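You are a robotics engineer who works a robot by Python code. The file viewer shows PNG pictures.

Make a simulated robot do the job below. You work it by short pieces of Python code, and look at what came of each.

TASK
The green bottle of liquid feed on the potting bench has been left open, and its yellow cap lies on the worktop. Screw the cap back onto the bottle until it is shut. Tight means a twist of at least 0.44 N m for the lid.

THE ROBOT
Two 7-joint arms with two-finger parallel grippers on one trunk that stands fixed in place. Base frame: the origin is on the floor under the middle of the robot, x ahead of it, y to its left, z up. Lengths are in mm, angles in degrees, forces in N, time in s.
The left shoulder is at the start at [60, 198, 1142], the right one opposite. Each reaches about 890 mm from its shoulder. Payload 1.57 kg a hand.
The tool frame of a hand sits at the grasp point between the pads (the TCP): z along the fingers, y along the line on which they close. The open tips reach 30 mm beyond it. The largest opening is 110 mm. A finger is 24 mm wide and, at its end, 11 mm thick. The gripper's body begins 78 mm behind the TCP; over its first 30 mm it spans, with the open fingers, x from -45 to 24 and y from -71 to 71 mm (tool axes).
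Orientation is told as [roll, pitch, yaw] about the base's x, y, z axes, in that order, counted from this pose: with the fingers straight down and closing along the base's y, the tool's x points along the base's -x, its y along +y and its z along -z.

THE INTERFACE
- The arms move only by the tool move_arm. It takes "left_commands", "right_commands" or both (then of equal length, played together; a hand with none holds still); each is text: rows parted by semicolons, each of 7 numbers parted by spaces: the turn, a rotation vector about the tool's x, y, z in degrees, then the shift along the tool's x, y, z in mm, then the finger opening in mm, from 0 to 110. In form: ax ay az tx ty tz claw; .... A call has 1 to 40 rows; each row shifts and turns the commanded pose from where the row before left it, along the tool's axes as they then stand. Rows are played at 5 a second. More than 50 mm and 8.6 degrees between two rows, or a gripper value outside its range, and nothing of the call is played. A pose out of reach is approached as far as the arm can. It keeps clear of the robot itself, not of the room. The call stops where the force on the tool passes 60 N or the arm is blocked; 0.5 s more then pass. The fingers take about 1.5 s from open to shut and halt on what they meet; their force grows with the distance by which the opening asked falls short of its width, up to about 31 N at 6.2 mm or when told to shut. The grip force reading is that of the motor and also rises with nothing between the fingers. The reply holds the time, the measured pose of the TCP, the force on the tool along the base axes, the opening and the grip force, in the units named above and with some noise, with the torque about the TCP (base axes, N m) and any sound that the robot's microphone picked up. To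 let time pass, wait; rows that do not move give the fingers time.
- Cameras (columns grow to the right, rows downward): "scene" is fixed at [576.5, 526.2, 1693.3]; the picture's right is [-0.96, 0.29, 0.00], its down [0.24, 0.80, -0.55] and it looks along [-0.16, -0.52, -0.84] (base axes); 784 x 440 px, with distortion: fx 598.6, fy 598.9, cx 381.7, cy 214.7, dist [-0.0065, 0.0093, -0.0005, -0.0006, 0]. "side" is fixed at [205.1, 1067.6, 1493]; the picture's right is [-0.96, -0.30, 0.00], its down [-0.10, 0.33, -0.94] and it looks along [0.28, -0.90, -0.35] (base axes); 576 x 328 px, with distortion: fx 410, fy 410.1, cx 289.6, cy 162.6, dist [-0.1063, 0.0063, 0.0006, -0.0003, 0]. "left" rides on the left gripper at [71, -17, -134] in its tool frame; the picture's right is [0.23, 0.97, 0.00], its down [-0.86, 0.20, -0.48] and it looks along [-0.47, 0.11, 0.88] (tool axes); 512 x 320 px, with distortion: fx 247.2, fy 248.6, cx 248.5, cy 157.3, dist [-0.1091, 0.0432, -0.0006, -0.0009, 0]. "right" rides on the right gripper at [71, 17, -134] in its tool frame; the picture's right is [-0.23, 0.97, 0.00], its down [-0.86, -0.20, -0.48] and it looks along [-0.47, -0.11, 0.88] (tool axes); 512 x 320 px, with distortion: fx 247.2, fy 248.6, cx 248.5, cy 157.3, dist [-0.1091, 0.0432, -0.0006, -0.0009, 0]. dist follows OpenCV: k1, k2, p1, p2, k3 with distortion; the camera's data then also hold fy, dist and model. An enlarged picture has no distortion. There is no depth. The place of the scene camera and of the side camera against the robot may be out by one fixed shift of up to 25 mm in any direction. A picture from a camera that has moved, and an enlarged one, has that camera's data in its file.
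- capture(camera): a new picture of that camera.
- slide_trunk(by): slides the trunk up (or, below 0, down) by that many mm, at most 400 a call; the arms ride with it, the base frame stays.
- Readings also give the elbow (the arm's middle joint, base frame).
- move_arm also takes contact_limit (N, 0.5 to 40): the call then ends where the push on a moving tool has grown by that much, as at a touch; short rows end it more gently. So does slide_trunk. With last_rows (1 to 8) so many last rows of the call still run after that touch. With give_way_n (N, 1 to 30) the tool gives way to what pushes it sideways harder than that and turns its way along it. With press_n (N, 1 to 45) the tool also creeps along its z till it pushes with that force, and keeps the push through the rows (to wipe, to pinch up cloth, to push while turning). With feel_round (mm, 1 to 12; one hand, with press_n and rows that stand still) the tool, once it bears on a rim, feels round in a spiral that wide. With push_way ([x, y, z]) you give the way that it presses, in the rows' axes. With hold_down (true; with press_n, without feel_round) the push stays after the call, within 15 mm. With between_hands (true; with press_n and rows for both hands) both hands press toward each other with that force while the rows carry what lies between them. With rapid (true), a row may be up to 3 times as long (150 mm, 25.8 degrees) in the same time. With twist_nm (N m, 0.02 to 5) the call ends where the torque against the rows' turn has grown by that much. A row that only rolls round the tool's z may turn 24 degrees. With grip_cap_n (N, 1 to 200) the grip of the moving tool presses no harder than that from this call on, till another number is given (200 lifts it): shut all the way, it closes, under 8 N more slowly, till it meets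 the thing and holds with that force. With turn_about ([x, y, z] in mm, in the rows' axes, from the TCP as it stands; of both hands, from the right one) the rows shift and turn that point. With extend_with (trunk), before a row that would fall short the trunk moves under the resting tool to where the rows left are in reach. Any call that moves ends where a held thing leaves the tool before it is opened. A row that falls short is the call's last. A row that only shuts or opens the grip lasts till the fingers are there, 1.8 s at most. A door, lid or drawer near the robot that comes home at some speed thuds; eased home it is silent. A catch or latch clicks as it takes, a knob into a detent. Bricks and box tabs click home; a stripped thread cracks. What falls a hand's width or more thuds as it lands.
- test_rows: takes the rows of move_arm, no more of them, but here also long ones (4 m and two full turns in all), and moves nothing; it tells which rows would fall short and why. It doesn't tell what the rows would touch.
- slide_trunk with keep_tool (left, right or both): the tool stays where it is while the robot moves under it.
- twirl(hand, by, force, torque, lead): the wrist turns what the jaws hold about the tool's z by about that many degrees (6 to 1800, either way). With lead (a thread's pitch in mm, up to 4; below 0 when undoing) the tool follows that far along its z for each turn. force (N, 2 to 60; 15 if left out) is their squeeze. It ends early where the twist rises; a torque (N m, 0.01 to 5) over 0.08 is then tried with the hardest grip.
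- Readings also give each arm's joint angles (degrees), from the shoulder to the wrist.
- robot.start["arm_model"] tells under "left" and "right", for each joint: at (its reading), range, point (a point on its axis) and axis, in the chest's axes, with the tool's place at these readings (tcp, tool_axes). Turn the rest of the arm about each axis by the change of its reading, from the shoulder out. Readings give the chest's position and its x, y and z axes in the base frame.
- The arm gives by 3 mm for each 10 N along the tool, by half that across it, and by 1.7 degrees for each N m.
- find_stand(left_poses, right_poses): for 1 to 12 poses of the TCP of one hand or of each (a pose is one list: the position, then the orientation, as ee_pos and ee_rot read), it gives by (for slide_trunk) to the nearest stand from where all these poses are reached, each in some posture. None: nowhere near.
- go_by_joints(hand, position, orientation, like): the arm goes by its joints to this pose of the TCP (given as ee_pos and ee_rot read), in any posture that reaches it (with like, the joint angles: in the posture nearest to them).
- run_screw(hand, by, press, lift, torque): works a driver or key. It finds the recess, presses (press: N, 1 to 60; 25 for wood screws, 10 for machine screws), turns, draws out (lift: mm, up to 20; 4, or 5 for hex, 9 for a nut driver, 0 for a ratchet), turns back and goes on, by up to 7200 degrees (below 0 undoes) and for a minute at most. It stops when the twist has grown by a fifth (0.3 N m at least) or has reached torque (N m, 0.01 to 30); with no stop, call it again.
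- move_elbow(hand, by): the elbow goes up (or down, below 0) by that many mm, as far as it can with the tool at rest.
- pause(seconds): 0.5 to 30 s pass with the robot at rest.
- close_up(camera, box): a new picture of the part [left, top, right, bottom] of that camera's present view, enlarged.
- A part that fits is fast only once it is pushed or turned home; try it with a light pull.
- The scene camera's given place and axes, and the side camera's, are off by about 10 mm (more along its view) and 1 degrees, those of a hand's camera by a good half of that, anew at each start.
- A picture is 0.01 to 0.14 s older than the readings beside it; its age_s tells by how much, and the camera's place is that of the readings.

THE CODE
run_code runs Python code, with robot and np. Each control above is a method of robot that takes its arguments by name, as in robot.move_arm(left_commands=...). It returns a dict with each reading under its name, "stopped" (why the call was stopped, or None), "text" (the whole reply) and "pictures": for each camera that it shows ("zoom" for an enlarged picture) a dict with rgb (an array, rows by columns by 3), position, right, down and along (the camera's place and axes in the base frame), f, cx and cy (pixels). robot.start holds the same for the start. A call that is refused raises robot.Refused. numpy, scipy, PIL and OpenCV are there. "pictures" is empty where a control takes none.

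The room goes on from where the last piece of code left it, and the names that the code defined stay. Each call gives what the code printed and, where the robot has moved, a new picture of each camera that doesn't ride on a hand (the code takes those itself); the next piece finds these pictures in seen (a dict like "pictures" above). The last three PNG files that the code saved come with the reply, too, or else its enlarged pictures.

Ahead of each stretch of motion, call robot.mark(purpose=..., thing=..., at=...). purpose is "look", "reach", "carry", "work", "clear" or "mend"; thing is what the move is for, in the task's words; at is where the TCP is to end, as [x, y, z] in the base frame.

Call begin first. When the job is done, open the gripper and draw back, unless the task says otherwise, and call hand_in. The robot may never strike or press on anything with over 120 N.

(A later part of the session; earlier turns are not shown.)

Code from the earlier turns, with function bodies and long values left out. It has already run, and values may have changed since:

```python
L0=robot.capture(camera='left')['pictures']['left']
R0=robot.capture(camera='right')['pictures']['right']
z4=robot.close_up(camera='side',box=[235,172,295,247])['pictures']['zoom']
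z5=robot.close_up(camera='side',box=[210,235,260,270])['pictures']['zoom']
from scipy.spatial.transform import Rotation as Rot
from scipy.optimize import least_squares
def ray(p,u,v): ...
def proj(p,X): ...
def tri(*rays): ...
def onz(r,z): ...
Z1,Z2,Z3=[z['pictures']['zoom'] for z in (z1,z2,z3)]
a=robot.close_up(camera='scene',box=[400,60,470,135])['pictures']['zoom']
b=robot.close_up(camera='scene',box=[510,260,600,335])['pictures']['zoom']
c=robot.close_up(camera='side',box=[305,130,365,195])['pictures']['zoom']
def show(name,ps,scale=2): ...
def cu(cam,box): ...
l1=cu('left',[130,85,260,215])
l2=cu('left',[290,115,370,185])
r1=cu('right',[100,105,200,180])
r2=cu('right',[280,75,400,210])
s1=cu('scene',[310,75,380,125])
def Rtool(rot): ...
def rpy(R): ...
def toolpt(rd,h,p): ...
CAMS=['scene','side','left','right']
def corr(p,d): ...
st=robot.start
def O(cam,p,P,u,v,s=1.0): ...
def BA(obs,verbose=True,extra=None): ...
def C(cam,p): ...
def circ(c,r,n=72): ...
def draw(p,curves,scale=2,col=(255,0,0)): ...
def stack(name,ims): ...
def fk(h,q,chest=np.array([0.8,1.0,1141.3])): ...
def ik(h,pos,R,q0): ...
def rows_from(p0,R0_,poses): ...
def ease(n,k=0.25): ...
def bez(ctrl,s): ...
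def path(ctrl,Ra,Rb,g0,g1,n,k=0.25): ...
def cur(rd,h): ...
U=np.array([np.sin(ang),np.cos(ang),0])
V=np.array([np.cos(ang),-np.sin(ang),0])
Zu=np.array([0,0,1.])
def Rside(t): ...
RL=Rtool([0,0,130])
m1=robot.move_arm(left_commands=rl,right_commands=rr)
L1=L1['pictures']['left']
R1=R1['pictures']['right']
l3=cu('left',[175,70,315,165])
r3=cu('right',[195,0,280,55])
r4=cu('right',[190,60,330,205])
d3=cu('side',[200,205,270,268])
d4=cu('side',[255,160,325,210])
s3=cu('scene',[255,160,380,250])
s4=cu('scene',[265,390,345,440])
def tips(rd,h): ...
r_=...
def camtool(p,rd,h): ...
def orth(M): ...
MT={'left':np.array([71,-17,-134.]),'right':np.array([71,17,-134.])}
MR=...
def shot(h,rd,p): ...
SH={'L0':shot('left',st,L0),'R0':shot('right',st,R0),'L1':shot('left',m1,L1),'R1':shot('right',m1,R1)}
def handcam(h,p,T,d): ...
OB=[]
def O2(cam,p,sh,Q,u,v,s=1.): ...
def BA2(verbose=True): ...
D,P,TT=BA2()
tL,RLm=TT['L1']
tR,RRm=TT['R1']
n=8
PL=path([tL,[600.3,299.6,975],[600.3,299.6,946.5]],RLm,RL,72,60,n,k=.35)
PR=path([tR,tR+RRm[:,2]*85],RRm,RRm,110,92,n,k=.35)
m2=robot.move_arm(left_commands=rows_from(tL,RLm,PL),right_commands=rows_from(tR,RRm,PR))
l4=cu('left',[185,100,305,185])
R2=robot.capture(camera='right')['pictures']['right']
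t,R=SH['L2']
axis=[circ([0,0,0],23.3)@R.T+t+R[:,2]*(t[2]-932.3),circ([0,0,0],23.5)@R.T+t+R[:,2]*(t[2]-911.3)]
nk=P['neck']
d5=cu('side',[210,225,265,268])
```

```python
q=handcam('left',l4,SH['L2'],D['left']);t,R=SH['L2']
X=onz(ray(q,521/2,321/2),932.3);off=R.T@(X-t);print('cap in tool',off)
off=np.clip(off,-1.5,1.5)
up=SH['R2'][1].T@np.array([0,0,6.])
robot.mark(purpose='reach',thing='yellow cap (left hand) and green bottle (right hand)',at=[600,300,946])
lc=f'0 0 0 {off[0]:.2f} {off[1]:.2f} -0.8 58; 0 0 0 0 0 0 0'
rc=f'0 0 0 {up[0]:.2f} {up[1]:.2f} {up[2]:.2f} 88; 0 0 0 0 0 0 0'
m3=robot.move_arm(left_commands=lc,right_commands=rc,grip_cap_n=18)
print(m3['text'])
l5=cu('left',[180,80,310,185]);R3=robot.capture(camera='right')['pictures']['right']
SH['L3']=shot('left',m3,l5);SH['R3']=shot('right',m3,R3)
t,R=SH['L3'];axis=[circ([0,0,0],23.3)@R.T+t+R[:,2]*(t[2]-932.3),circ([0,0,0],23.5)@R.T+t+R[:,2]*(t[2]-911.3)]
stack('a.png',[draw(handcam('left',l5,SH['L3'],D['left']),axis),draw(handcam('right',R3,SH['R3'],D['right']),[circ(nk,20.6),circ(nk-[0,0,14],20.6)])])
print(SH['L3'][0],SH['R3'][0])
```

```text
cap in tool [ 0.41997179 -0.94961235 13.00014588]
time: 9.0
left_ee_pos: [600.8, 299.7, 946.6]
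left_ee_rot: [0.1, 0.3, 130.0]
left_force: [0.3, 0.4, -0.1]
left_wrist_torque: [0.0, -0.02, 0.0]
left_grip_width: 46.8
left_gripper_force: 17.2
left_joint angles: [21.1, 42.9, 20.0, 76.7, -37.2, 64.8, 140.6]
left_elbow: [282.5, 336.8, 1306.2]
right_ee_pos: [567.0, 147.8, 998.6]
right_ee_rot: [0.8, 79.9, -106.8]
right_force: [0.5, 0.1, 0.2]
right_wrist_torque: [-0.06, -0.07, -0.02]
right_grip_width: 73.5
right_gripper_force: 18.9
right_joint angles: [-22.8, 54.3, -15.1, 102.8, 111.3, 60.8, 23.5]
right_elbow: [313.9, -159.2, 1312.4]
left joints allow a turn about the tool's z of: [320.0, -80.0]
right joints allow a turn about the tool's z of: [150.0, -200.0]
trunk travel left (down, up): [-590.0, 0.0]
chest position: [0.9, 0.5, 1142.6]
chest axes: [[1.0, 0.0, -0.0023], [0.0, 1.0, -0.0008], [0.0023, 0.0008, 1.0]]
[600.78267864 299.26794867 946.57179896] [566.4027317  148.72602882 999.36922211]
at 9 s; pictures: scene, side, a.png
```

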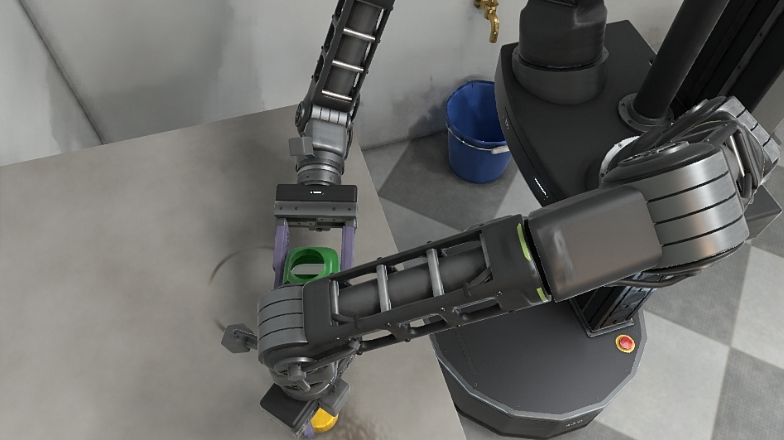

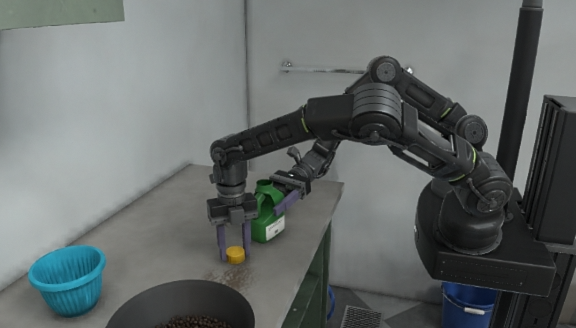

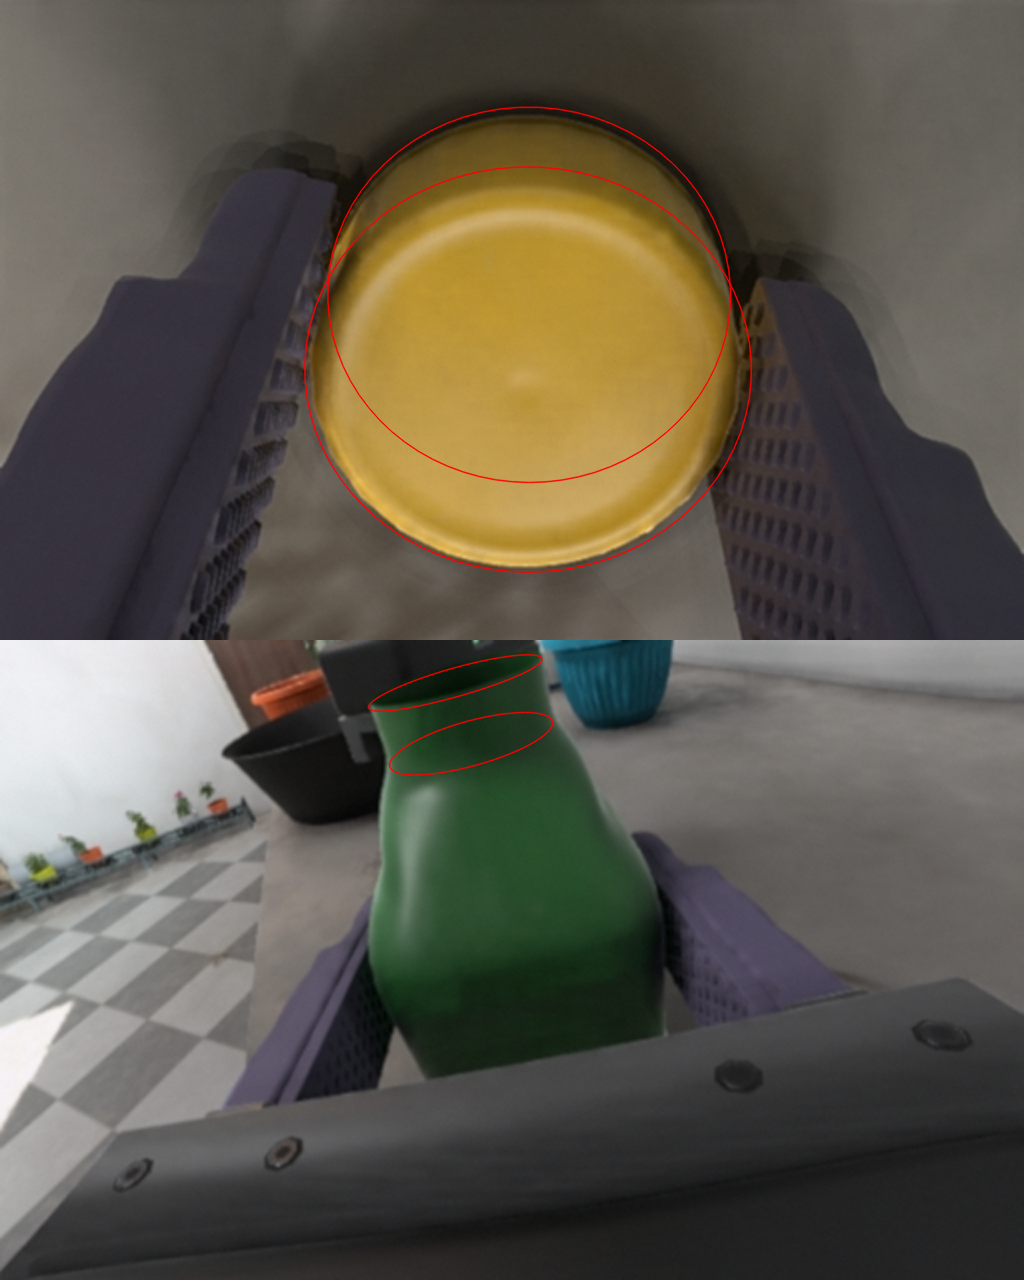

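```python
tL,RLm=SH['L3']
q=C('scene',cu('scene',[270,235,350,290]))
print('neck scene check');s5=cu('scene',[280,240,340,285]);d6=cu('side',[245,170,285,200])
stack('a.png',[draw(C('scene',s5),[circ(nk,20.7)],1),draw(C('side',d6),[circ(nk,20.7)])])
tgt=np.array([nk[0],nk[1],1106.5])
ctrl=[tL,tL+[0,0,110],[600,295,1135],[585,225,1112],tgt]
PL=path(ctrl,RLm,RL,0,0,14,k=.3)
for p_,_,_ in PL: print(p_.round(1),'u',round((p_-nk)@U,1),'cap bottom',round(p_[2]-35.3,1))
rl=rows_from(tL,RLm,PL)
print(robot.test_rows(left_commands=rl)['text'])
```

```text
neck scene check
[600.8 299.2 957.2] u 137.3 cap bottom 921.9
[600.7 299.1 976.6] u 137.1 cap bottom 941.3
[ 600.6  298.2 1003.1] u 136.2 cap bottom 967.8
[ 600.   295.4 1034.1] u 133.4 cap bottom 998.8
[ 598.9  290.1 1060.4] u 128.0 cap bottom 1025.1
[ 597.1  282.  1081. ] u 119.7 cap bottom 1045.7
[ 594.7  270.7 1096.1] u 108.2 cap bottom 1060.8
[ 591.6  256.3 1105.8] u 93.5 cap bottom 1070.5
[ 587.8  239.1 1110.7] u 75.9 cap bottom 1075.4
[ 583.4  219.4 1111.8] u 55.9 cap bottom 1076.5
[ 578.7  198.4 1110.4] u 34.4 cap bottom 1075.1
[ 575.   181.9 1108.4] u 17.6 cap bottom 1073.1
[ 572.4  170.6 1107.1] u 6.1 cap bottom 1071.8
[ 571.   164.7 1106.5] u 0.0 cap bottom 1071.2
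every row is in reach
at 9 s; pictures: scene, side, a.png
```

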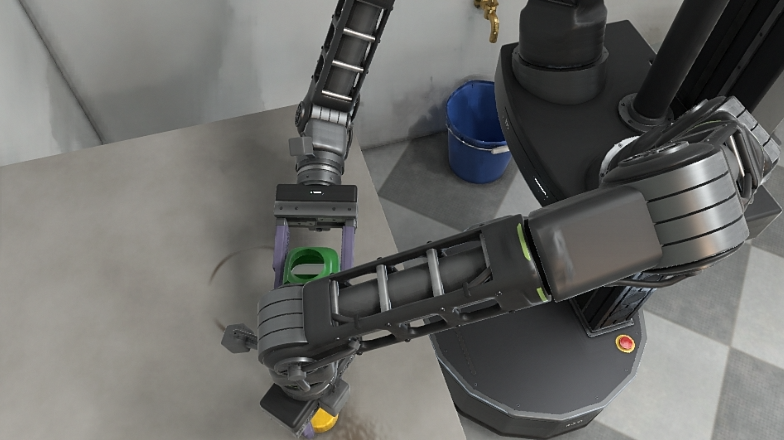

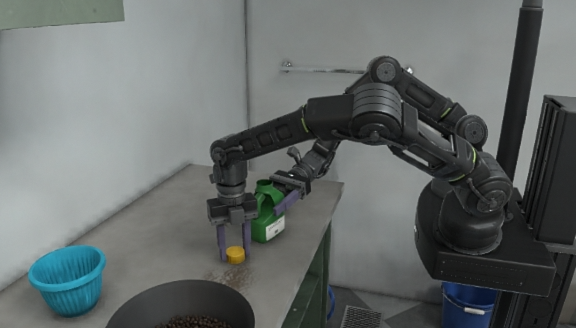

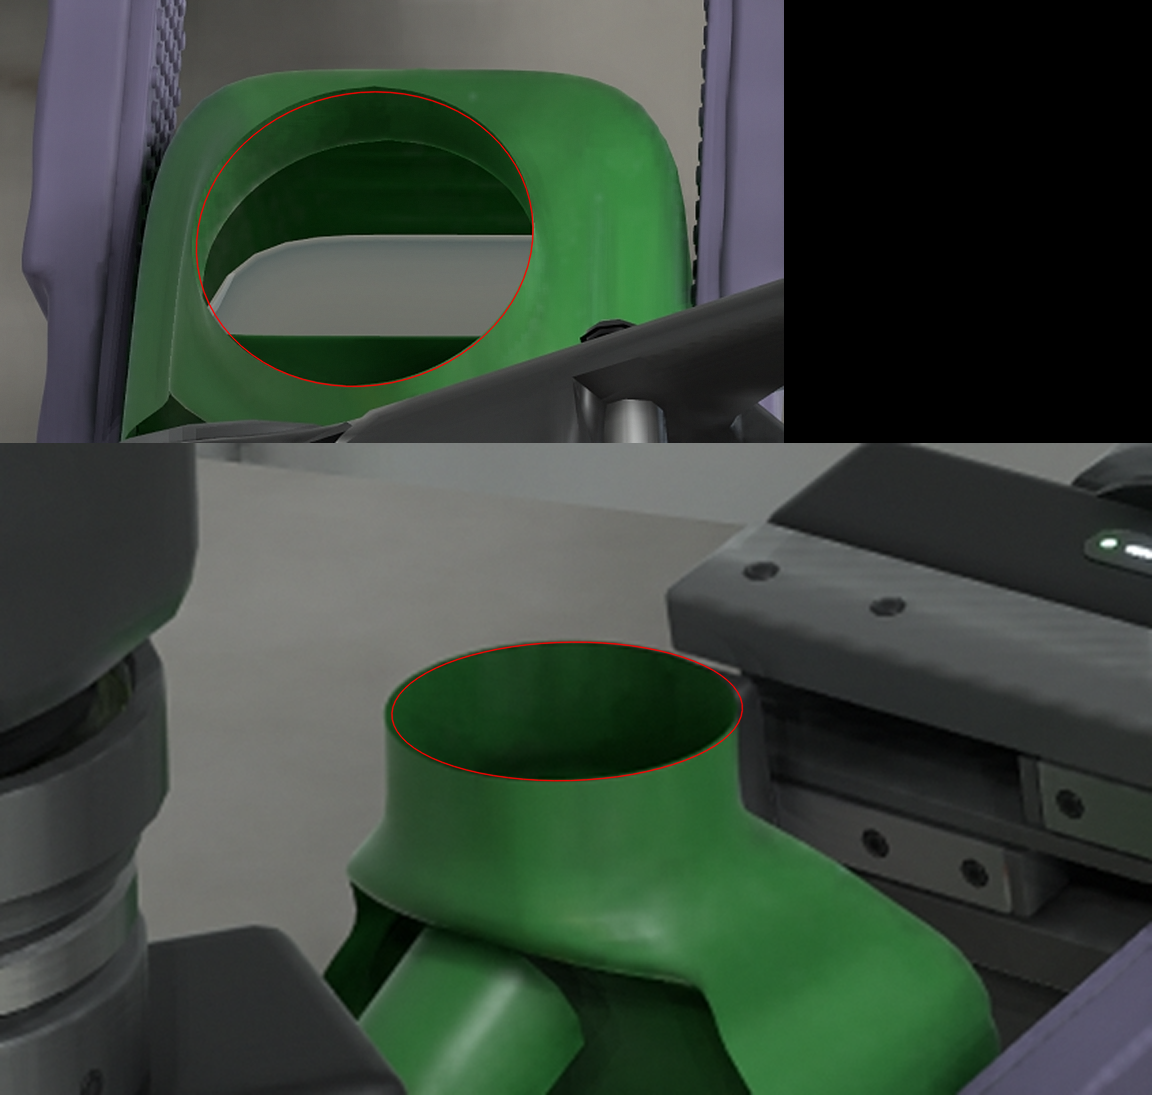

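```python
robot.mark(purpose='carry',thing='yellow cap',at=[571,165,1085])
m4=robot.move_arm(left_commands=rl)
print(m4['text'])
l6=cu('left',[180,70,310,185]);r6=cu('right',[165,0,290,70]);d7=cu('side',[240,155,290,200]);s7=cu('scene',[270,225,345,290])
SH['L4']=shot('left',m4,l6);SH['R4']=shot('right',m4,r6)
t,R=SH['L4'];print(t,rpy(R))
def capc(t,R): return [circ([0,0,14.3],22.8)@R.T+t,circ([0,0,35.3],23.4)@R.T+t]
cc=capc(t,R)+[circ(nk,20.8),circ(nk-[0,0,12],20.8)]
stack('a.png',[draw(handcam('left',l6,SH['L4'],D['left']),cc),draw(handcam('right',r6,SH['R4'],D['right']),cc)])
stack('b.png',[draw(C('side',d7),cc),draw(C('scene',s7),cc,1)])
```

```text
time: 12.2
left_ee_pos: [571.3, 172.6, 1113.3]
left_ee_rot: [-1.3, -0.4, 130.5]
left_force: [1.0, 17.8, 18.9]
left_wrist_torque: [0.26, 0.05, 0.07]
left_grip_width: 47.3
left_gripper_force: 18.4
left_joint angles: [-5.8, 30.4, 8.3, 75.7, -25.4, 79.6, 149.4]
left_elbow: [245.0, 260.8, 1385.5]
right_ee_pos: [566.0, 139.1, 1002.0]
right_ee_rot: [3.7, 80.3, -104.4]
right_force: [-5.2, -20.7, 10.2]
right_wrist_torque: [-0.01, -0.28, -0.17]
right_grip_width: 73.2
right_gripper_force: 17.9
right_joint angles: [-22.2, 53.9, -15.6, 103.3, 111.1, 61.6, 22.9]
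right_elbow: [310.8, -164.4, 1319.3]
left joints allow a turn about the tool's z of: [320.0, -30.0]
trunk travel left (down, up): [-590.0, 0.0]
chest position: [0.3, 0.2, 1142.8]
chest axes: [[1.0, 0.0, 0.0002], [0.0, 1.0, 0.0002], [-0.0002, -0.0002, 1.0]]
[ 571.18131003  172.57953083 1113.87901123] [ -1.32372614  -0.40868217 130.54070657]
at 12 s; pictures: scene, side, a.png, b.png
```

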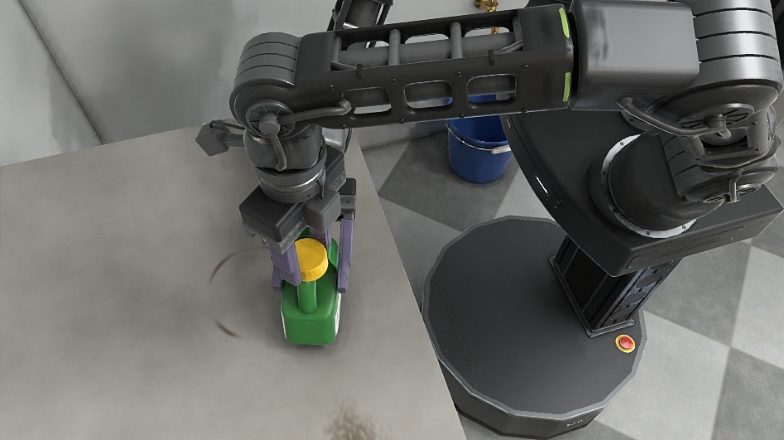

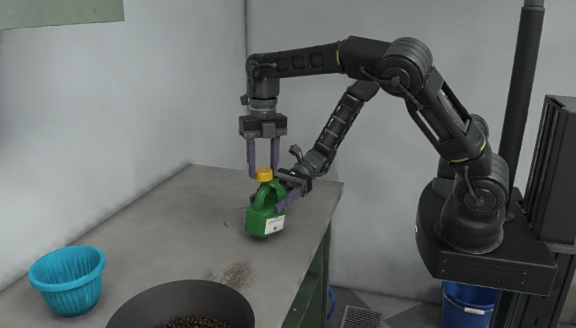

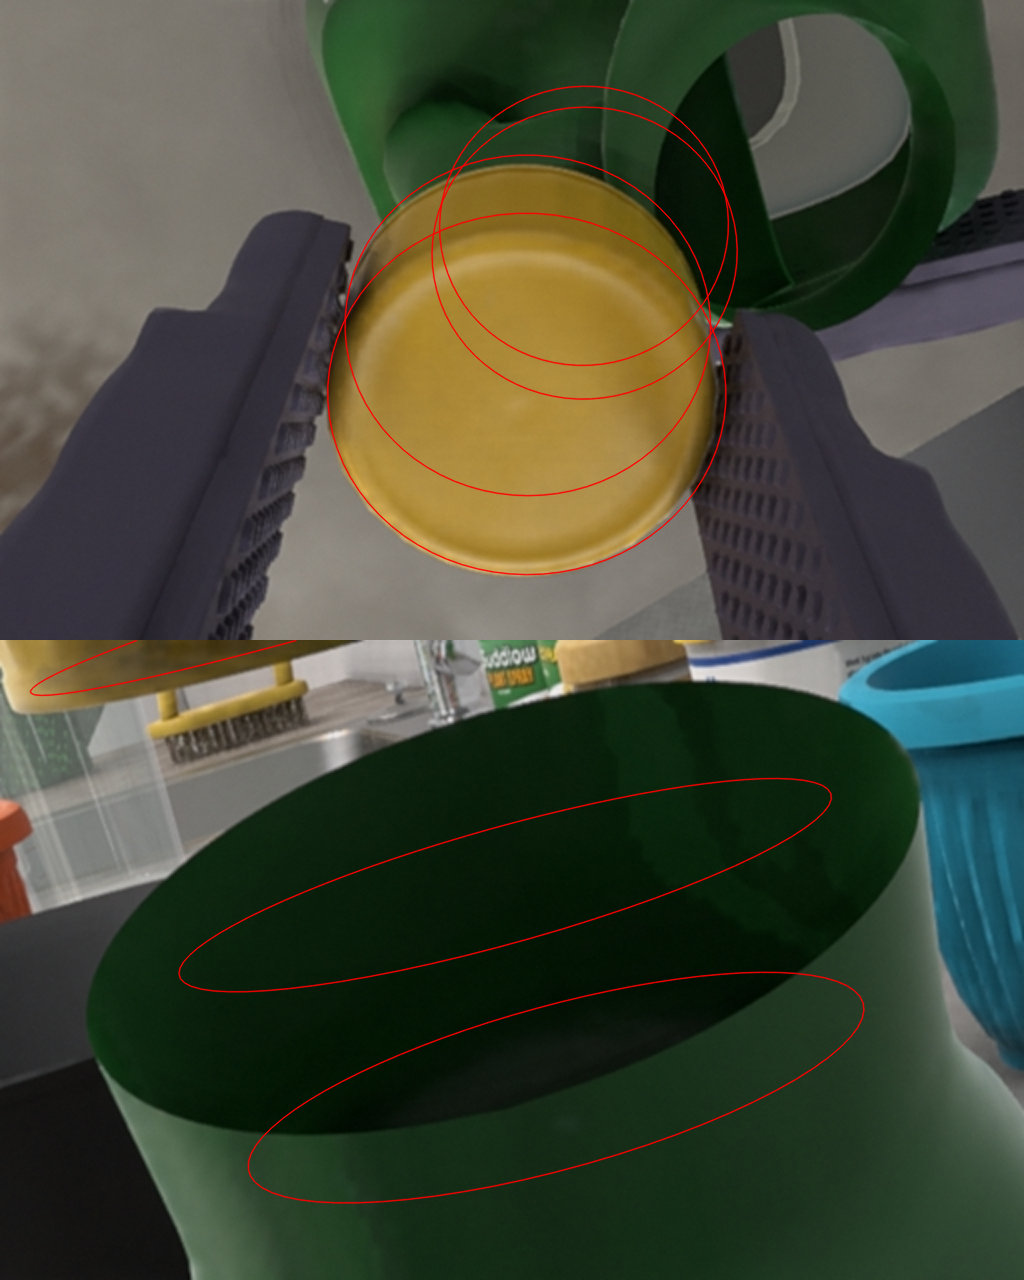

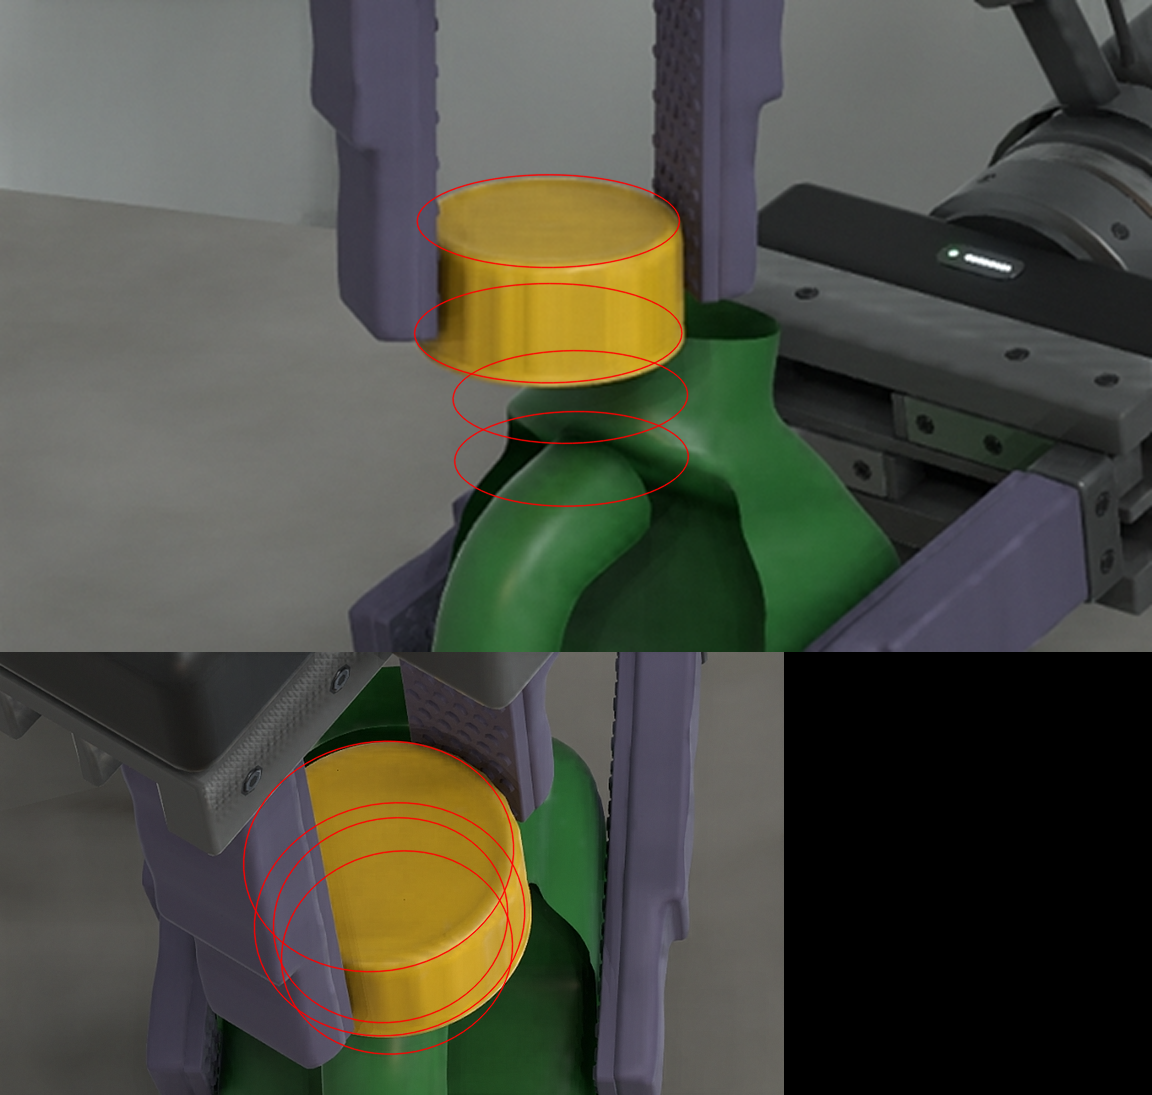

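```python
d8=cu('side',[230,160,320,245]);s8=cu('scene',[260,220,370,355]);l7=cu('left',[220,40,330,150])
L4=robot.capture(camera='left')['pictures']['left'];R4=robot.capture(camera='right')['pictures']['right']
stack('a.png',[draw(d8,[]),draw(s8,[],1)]);stack('b.png',[draw(l7,[]),draw(R4,[])]);stack('c.png',[draw(L4,[])])
print(m4['stopped'])
```

```text
None
at 12 s; pictures: a.png, b.png, c.png
```

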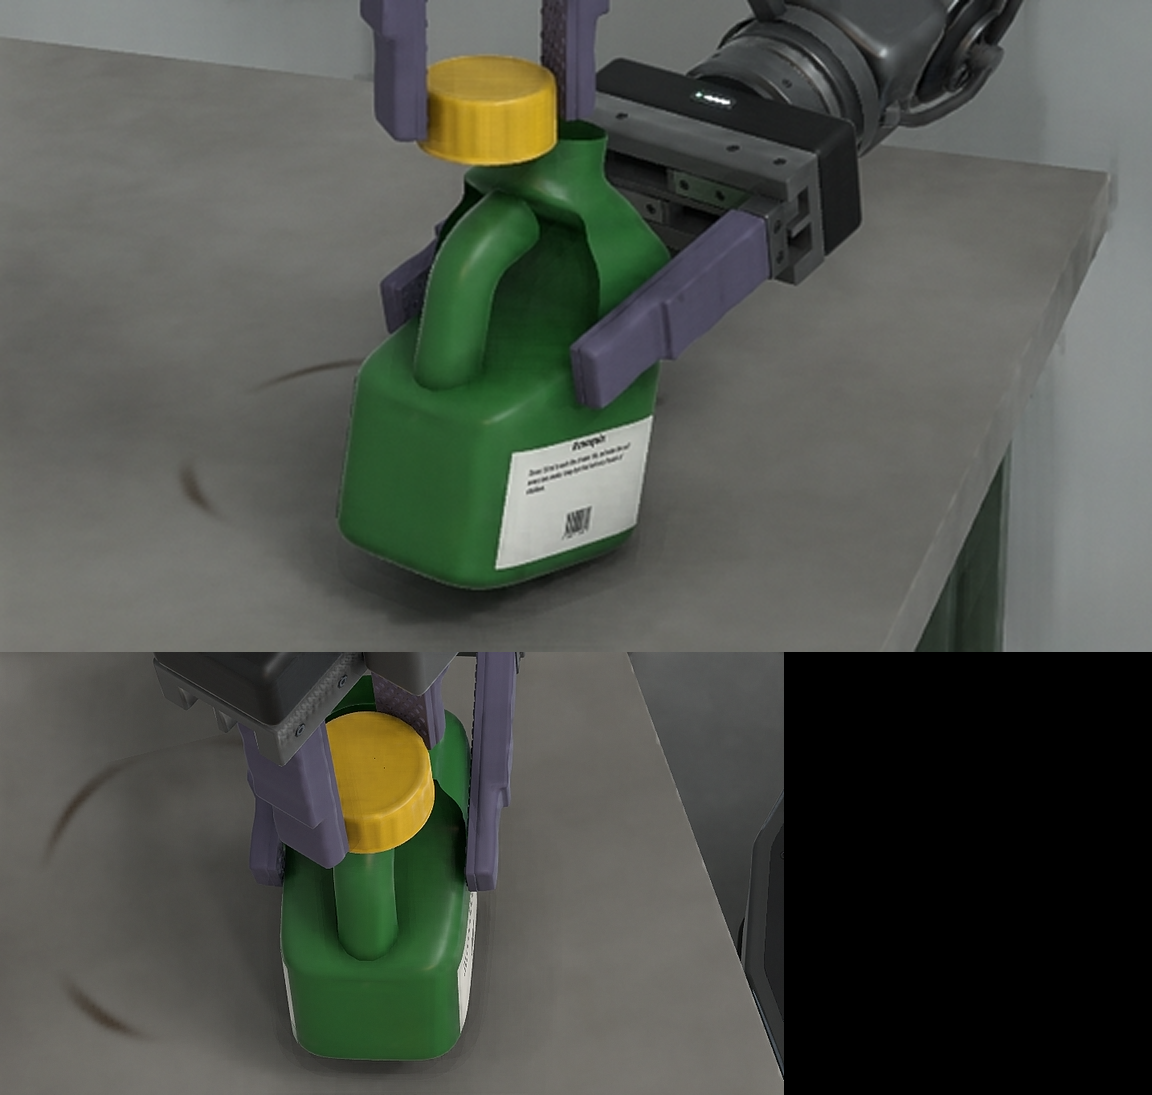

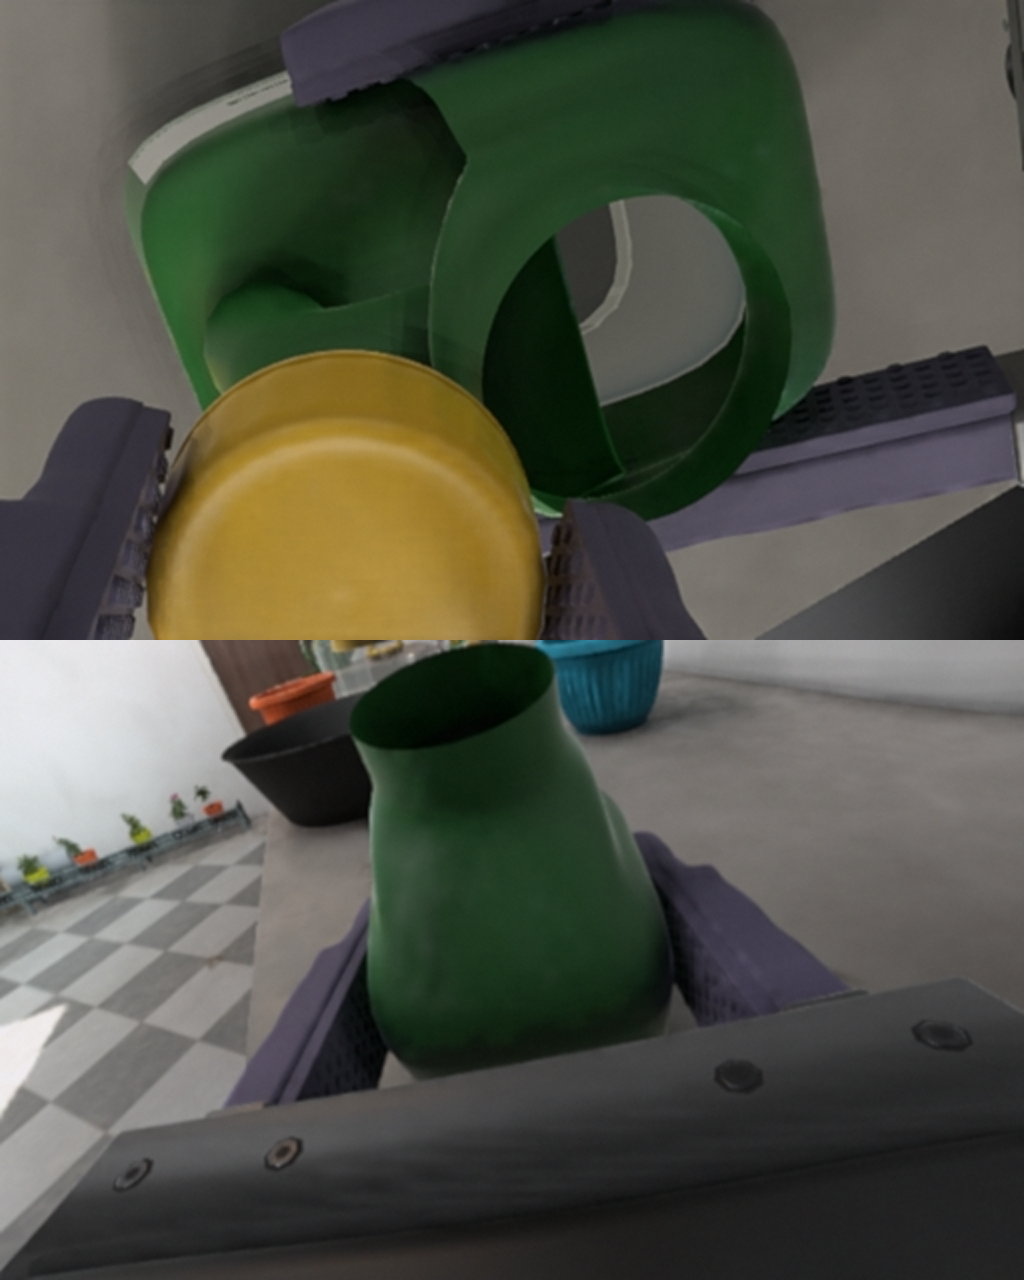

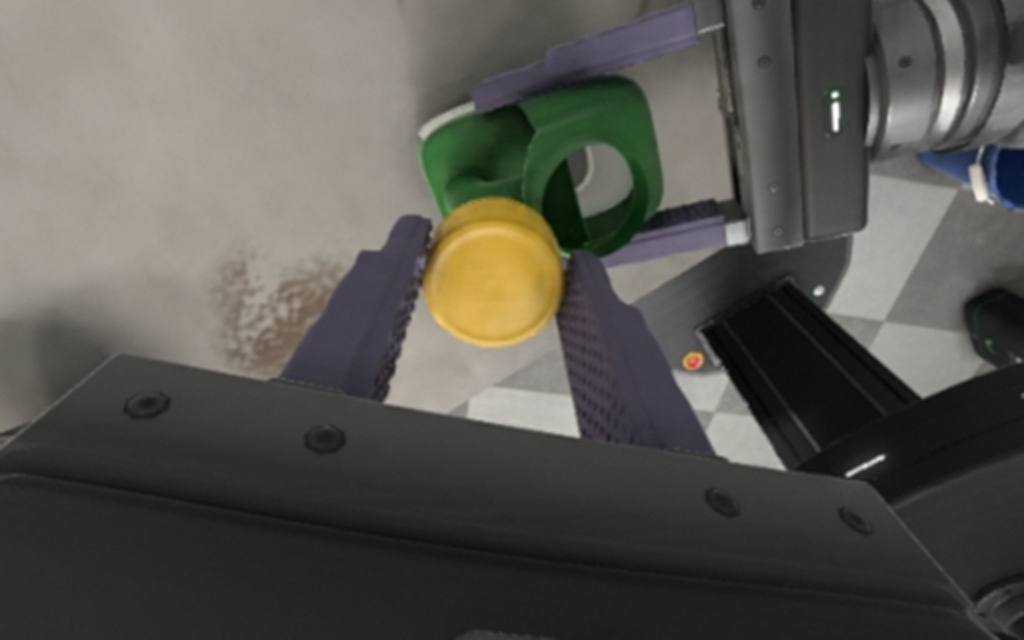

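```python
B0=np.array([nk[0],nk[1],911.3]);RB0=np.c_[V,U,Zu]
def toB(X): return RB0.T@(X-B0)
ql=handcam('left',l7,SH['L4'],D['left']);qr=handcam('right',r6,SH['R4'],D['right'])
rimobs=[(ql,np.array([(650,194),(790,340),(760,445),(700,500),(484,380),(510,282),(575,215),(750,238)])/2),
        (qr,np.array([(87,1010-640),(320,1134-640),(660,682-640),(919,795-640),(600,1078-640),(800,972-640),(300,783-640),(850,703-640)])/2),
        (C('side',d7),np.array([(779,322),(700,338),(745,336),(740,305)])/2)]
ptobs=[(C('side',d8),toB(P['labT']),(512/2,453/2)),(C('side',d8),toB(P['labB']),(496/2,569/2)),(C('side',d8),toB(P['bar']),(577/2,522/2)),
       (C('scene',s8),toB(P['labT']),(462,977-652)),(C('scene',s8),toB(P['labB']),(460,1036-652)),(ql,toB(P['labT']),(146/2,184/2)),(ql,toB(P['labB']),(128/2,162/2))]
def fitB(rimobs,ptobs,x0=np.zeros(6)):
    def pose(x): return B0+x[:3],RB0@Rot.from_rotvec(np.radians(x[3:6])).as_matrix()
    def res(x):
        t,R=pose(x);r=[]
        rim=circ([0,0,nk[2]-911.3],20.8,720)@R.T+t
        for q,pts in rimobs:
            uv=proj(q,rim);k=((rim.mean(0)-q['position'])@q['along'])/q['f']
            for p_ in pts:
                i=np.argmin(np.linalg.norm(uv[:-1]-p_,axis=1));d=uv[i+1]-uv[i];d/=np.linalg.norm(d);e=p_-uv[i];r.append((d[0]*e[1]-d[1]*e[0])*k/.5)
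        for q,Xb,uv in ptobs:
            X=t+R@Xb;k=((X-q['position'])@q['along'])/q['f'];r+=list((proj(q,X)[0]-uv)*k/.7)
        return np.array(r)
    s=least_squares(res,x0,diff_step=None);print(s.x.round(2),s.fun.round(1));return pose(s.x)
tB,RB=fitB(rimobs,ptobs,np.array([0,0,10,13,0,0.]))
print('neck now',(tB+RB@[0,0,nk[2]-911.3]).round(1),'rim +u edge',(tB+RB@[0,20.8,nk[2]-911.3]).round(1))
for uu in (-52,-45,45,52): print(uu,(tB+RB@[0,uu,0]).round(1))
t,R=SH['L4'];cb=circ([0,0,35.3],23.4,360)@R.T+t
loc=(cb-tB)@RB;i=np.argmin(np.abs(loc[:,0])+1000*(loc[:,1]>loc[:,1].mean()));print('cap rear edge in bottle frame',loc[i].round(1),'rim z',nk[2]-911.3)
for s_ in (1,-1):
    print('finger',[((t+R@[x,s_*y,30]-tB)@RB).round(1).tolist() for x in(-12,12) for y in (23.6,34.6)])
print('right tcp in bottle',((SH['R4'][0]-tB)@RB).round(1),'before',toB(SH['R3'][0]).round(1))
```

```text
[ -2.25 -16.93   4.35   5.43   1.39 -33.31] [ -0.6  -3.5  -1.4  -0.2  -1.9  -1.5  -0.4  -3.    1.3   4.2   7.2  -1.7   4.5   2.4   7.2   4.5  -0.3  -5.9  -4.2  -3.6 -29.5  -1.4 -24.1  -4.2  -6.6   0.9
 -40.2   0.7 -36.1  -5.3  30.3  49.2  40.3  47.9]
neck now [ 563.9  134.  1066.6] rim +u edge [ 579.9  147.1 1068.3]
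-52 [528.6 115.1 911.4]
-45 [534.  119.5 911.9]
45 [603.6 176.1 919.4]
52 [609.  180.5 919.9]
cap rear edge in bottle frame [ -2.6  31.4 160.8] rim z 151.62445345620813
finger [[-37.7, 8.2, 166.0], [-37.5, -2.8, 166.7], [-13.7, 8.8, 167.0], [-13.5, -2.2, 167.6]]
finger [[-38.7, 55.3, 163.1], [-38.9, 66.3, 162.5], [-14.7, 55.9, 164.1], [-15.0, 66.8, 163.4]]
right tcp in bottle [ 0.1 -0.6 87.2] before [  0.3 -16.6  88.1]
at 12 s; pictures: none, as the robot has not moved
```

```python
tB,RB=fitB(rimobs,ptobs[:5],np.array([0,0,10,13,0,0.]))
print('neck now',(tB+RB@[0,0,nk[2]-911.3]).round(1),'rim +u edge',(tB+RB@[0,20.8,nk[2]-911.3]).round(1))
for uu in (-52,-45,45,52): print(uu,(tB+RB@[0,uu,0]).round(1))
t,R=SH['L4'];cb=circ([0,0,35.3],23.4,360)@R.T+t
loc=(cb-tB)@RB;i=np.argmin(np.abs(loc[:,0])+1000*(loc[:,1]>loc[:,1].mean()));print('cap rear edge in bottle frame',loc[i].round(1),'rim z',nk[2]-911.3)
for s_ in (1,-1):
    print('finger',[((t+R@[x,s_*y,30]-tB)@RB).round(1).tolist() for x in(-12,12) for y in (23.6,34.6)])
print('right tcp in bottle',((SH['R4'][0]-tB)@RB).round(1),'before',toB(SH['R3'][0]).round(1))
# contact line from the wrench
F=np.array(m4['left_force'])-[0.3,0.4,-0.1];M=np.array(m4['left_wrist_torque'])*1000
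r0=np.cross(F,M)/(F@F)
for s_ in (-50,-45,-40,-35,-30): X=t+r0+s_*F/np.linalg.norm(F);print(X.round(1),((X-tB)@RB).round(1),(R.T@(X-t)).round(1))
cc=[circ([0,0,nk[2]-911.3],20.8)@RB.T+tB]+capc(t,R)
stack('a.png',[draw(ql,cc),draw(qr,cc)]);stack('b.png',[draw(C('side',d7),cc)])
```

```text
[ 4.84  4.16  9.25 13.96 -0.35 -1.26] [ 0.3 -1.1 -0.3 -0.9 -0.9  0.1  0.8 -1.3 -0.   0.6 -0.7 -1.3  0.4 -0.  -0.3 -0.7  1.1 -0.8 -1.7  0.4 -0.1  0.  -0.5  0.5  0.3  0.2 -1.4 -1.   1.7  0.7]
neck now [ 563.7  134.4 1067.7] rim +u edge [ 570.2  153.5 1072.7]
-52 [559.8 121.1 908. ]
-45 [561.9 127.5 909.7]
45 [589.9 210.3 931.4]
52 [592.  216.7 933.1]
cap rear edge in bottle frame [ -0.   18.5 157.7] rim z 151.62445345620813
finger [[-27.3, 28.2, 160.9], [-32.9, 19.0, 163.0], [-6.7, 16.3, 163.6], [-12.3, 7.0, 165.7]]
finger [[-3.2, 67.8, 152.1], [2.5, 77.0, 150.1], [17.5, 55.8, 154.8], [23.1, 65.1, 152.8]]
right tcp in bottle [ -0.  -10.6  86.9] before [  0.3 -16.6  88.1]
[ 570.2  146.2 1070.3] [  2.4  13.5 150.9] [19.7 18.9 43.1]
[ 570.4  149.6 1073.9] [  1.5  17.5 153.7] [17.2 16.5 39.4]
[ 570.5  152.9 1077.6] [  0.5  21.6 156.5] [14.7 14.1 35.8]
[ 570.6  156.3 1081.3] [ -0.4  25.6 159.3] [12.2 11.7 32.2]
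[ 570.8  159.7 1085. ] [ -1.4  29.6 162.1] [ 9.7  9.4 28.6]
at 12 s; pictures: a.png, b.png
```

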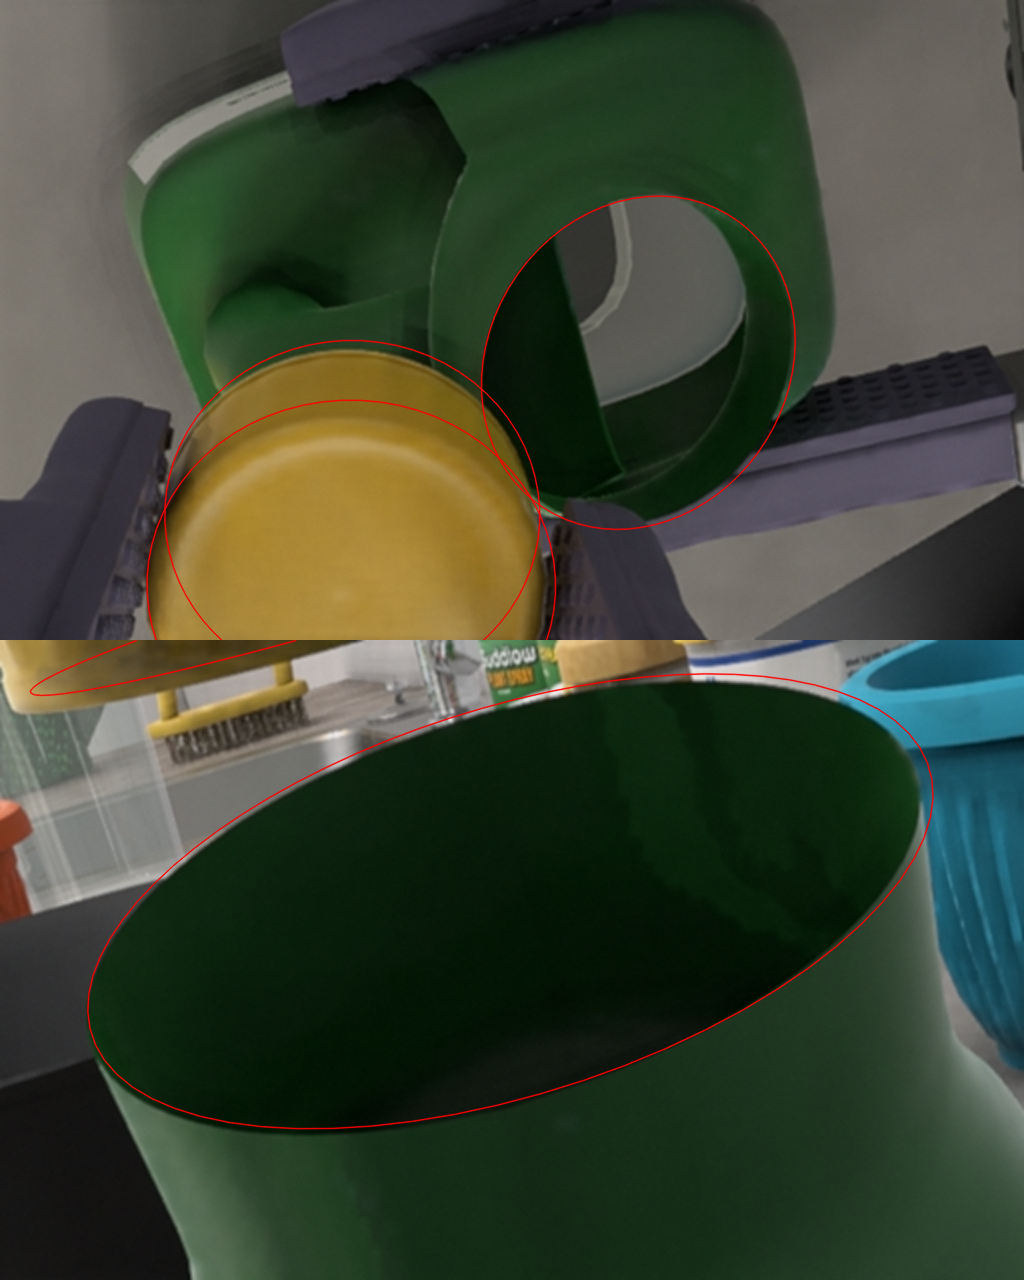

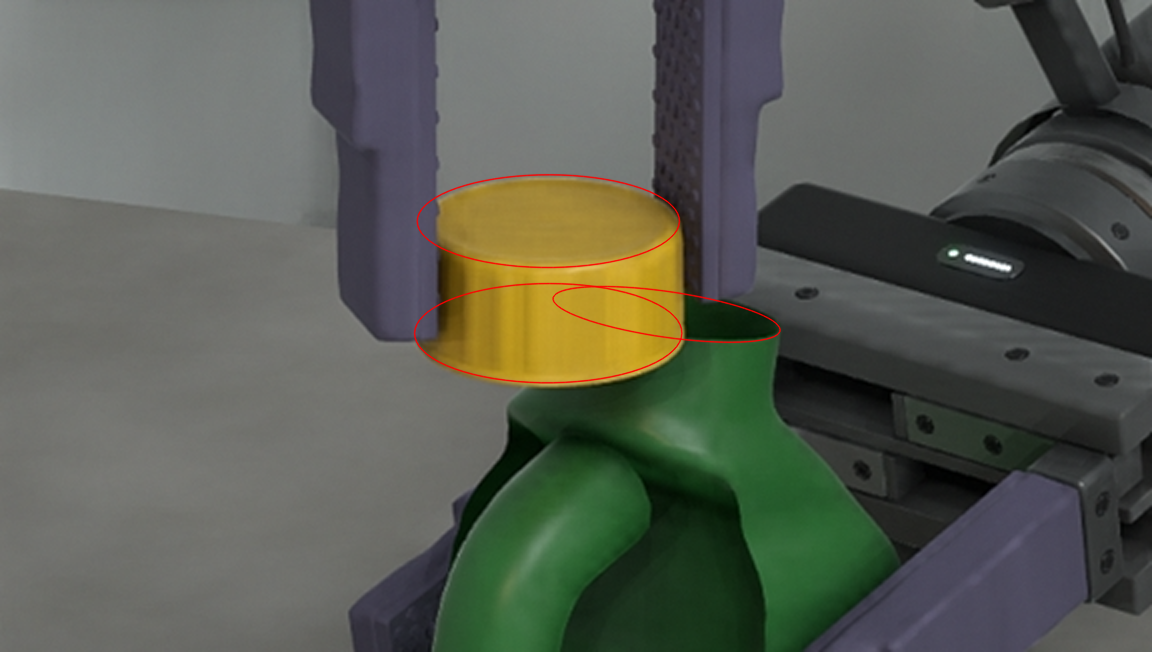

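```python
c0=np.array([nk[0],nk[1],1106.5])   # commanded pose
for h in (1124,1128,1132):
    PL=path([c0,c0+[1,5,10],[574,174,h]],RL,RL,0,0,5,k=.4);rl=rows_from(c0,RL,PL)
    print(h,robot.test_rows(left_commands=rl)['text'])
```

```text
1124 every row is in reach
1128 every row is in reach
1132 every row is in reach
at 12 s; pictures: scene, side
```

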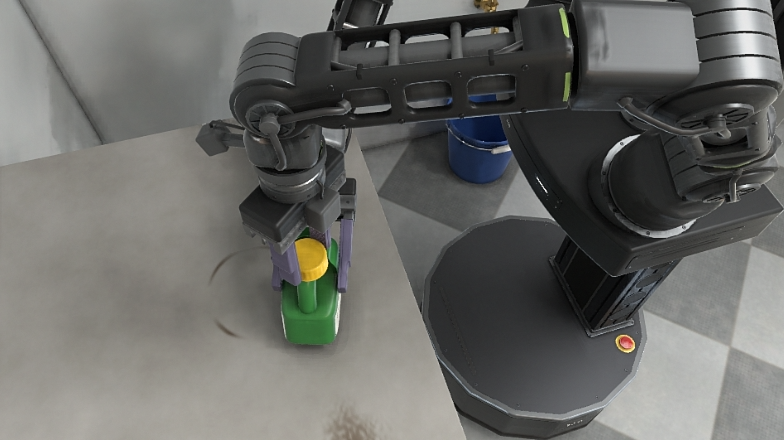

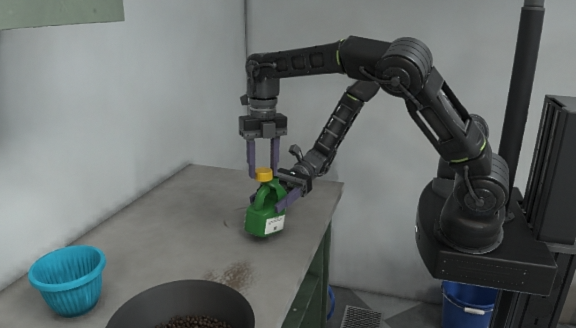

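```python
c1=c0+14*U+[0,0,25]
PL=path([c0,c0+13*U+[0,0,7],c1],RL,RL,0,0,6,k=.4);rl=rows_from(c0,RL,PL)
robot.mark(purpose='mend',thing='yellow cap, off the neck it caught',at=c1.round().tolist())
m5=robot.move_arm(left_commands=rl)
print(m5['text'],c1)
l8=cu('left',[200,40,330,150]);r8=cu('right',[165,0,290,70]);d9=cu('side',[230,160,320,245]);s9=cu('scene',[260,220,370,355])
SH['L5']=shot('left',m5,l8);SH['R5']=shot('right',m5,r8)
stack('a.png',[draw(l8,[]),draw(r8,[])]);stack('b.png',[draw(d9,[]),draw(s9,[],1)])
```

```text
time: 14.0
left_ee_pos: [574.3, 177.2, 1131.4]
left_ee_rot: [-0.2, -0.1, 130.0]
left_force: [0.1, -0.2, 0.1]
left_wrist_torque: [-0.01, -0.01, -0.02]
left_grip_width: 46.8
left_gripper_force: 17.2
left_joint angles: [-20.4, 30.7, -14.0, 72.4, -13.1, 80.6, 140.6]
left_elbow: [240.7, 229.3, 1393.1]
right_ee_pos: [566.7, 147.2, 1000.3]
right_ee_rot: [2.3, 79.7, -105.3]
right_force: [2.2, -1.6, 5.0]
right_wrist_torque: [-0.31, -0.16, 0.07]
right_grip_width: 73.1
right_gripper_force: 18.1
right_joint angles: [-22.9, 54.2, -15.4, 102.5, 110.7, 60.5, 23.9]
right_elbow: [313.6, -159.9, 1320.9]
left joints allow a turn about the tool's z of: [310.0, -50.0]
trunk travel left (down, up): [-590.0, 0.0]
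chest position: [2.9, 0.0, 1140.3]
chest axes: [[1.0, 0.0, -0.0021], [0.0, 1.0, -0.0003], [0.0021, 0.0003, 1.0]] [ 575.23545806  178.07157093 1131.5       ]
at 14 s; pictures: scene, side, a.png, b.png
```

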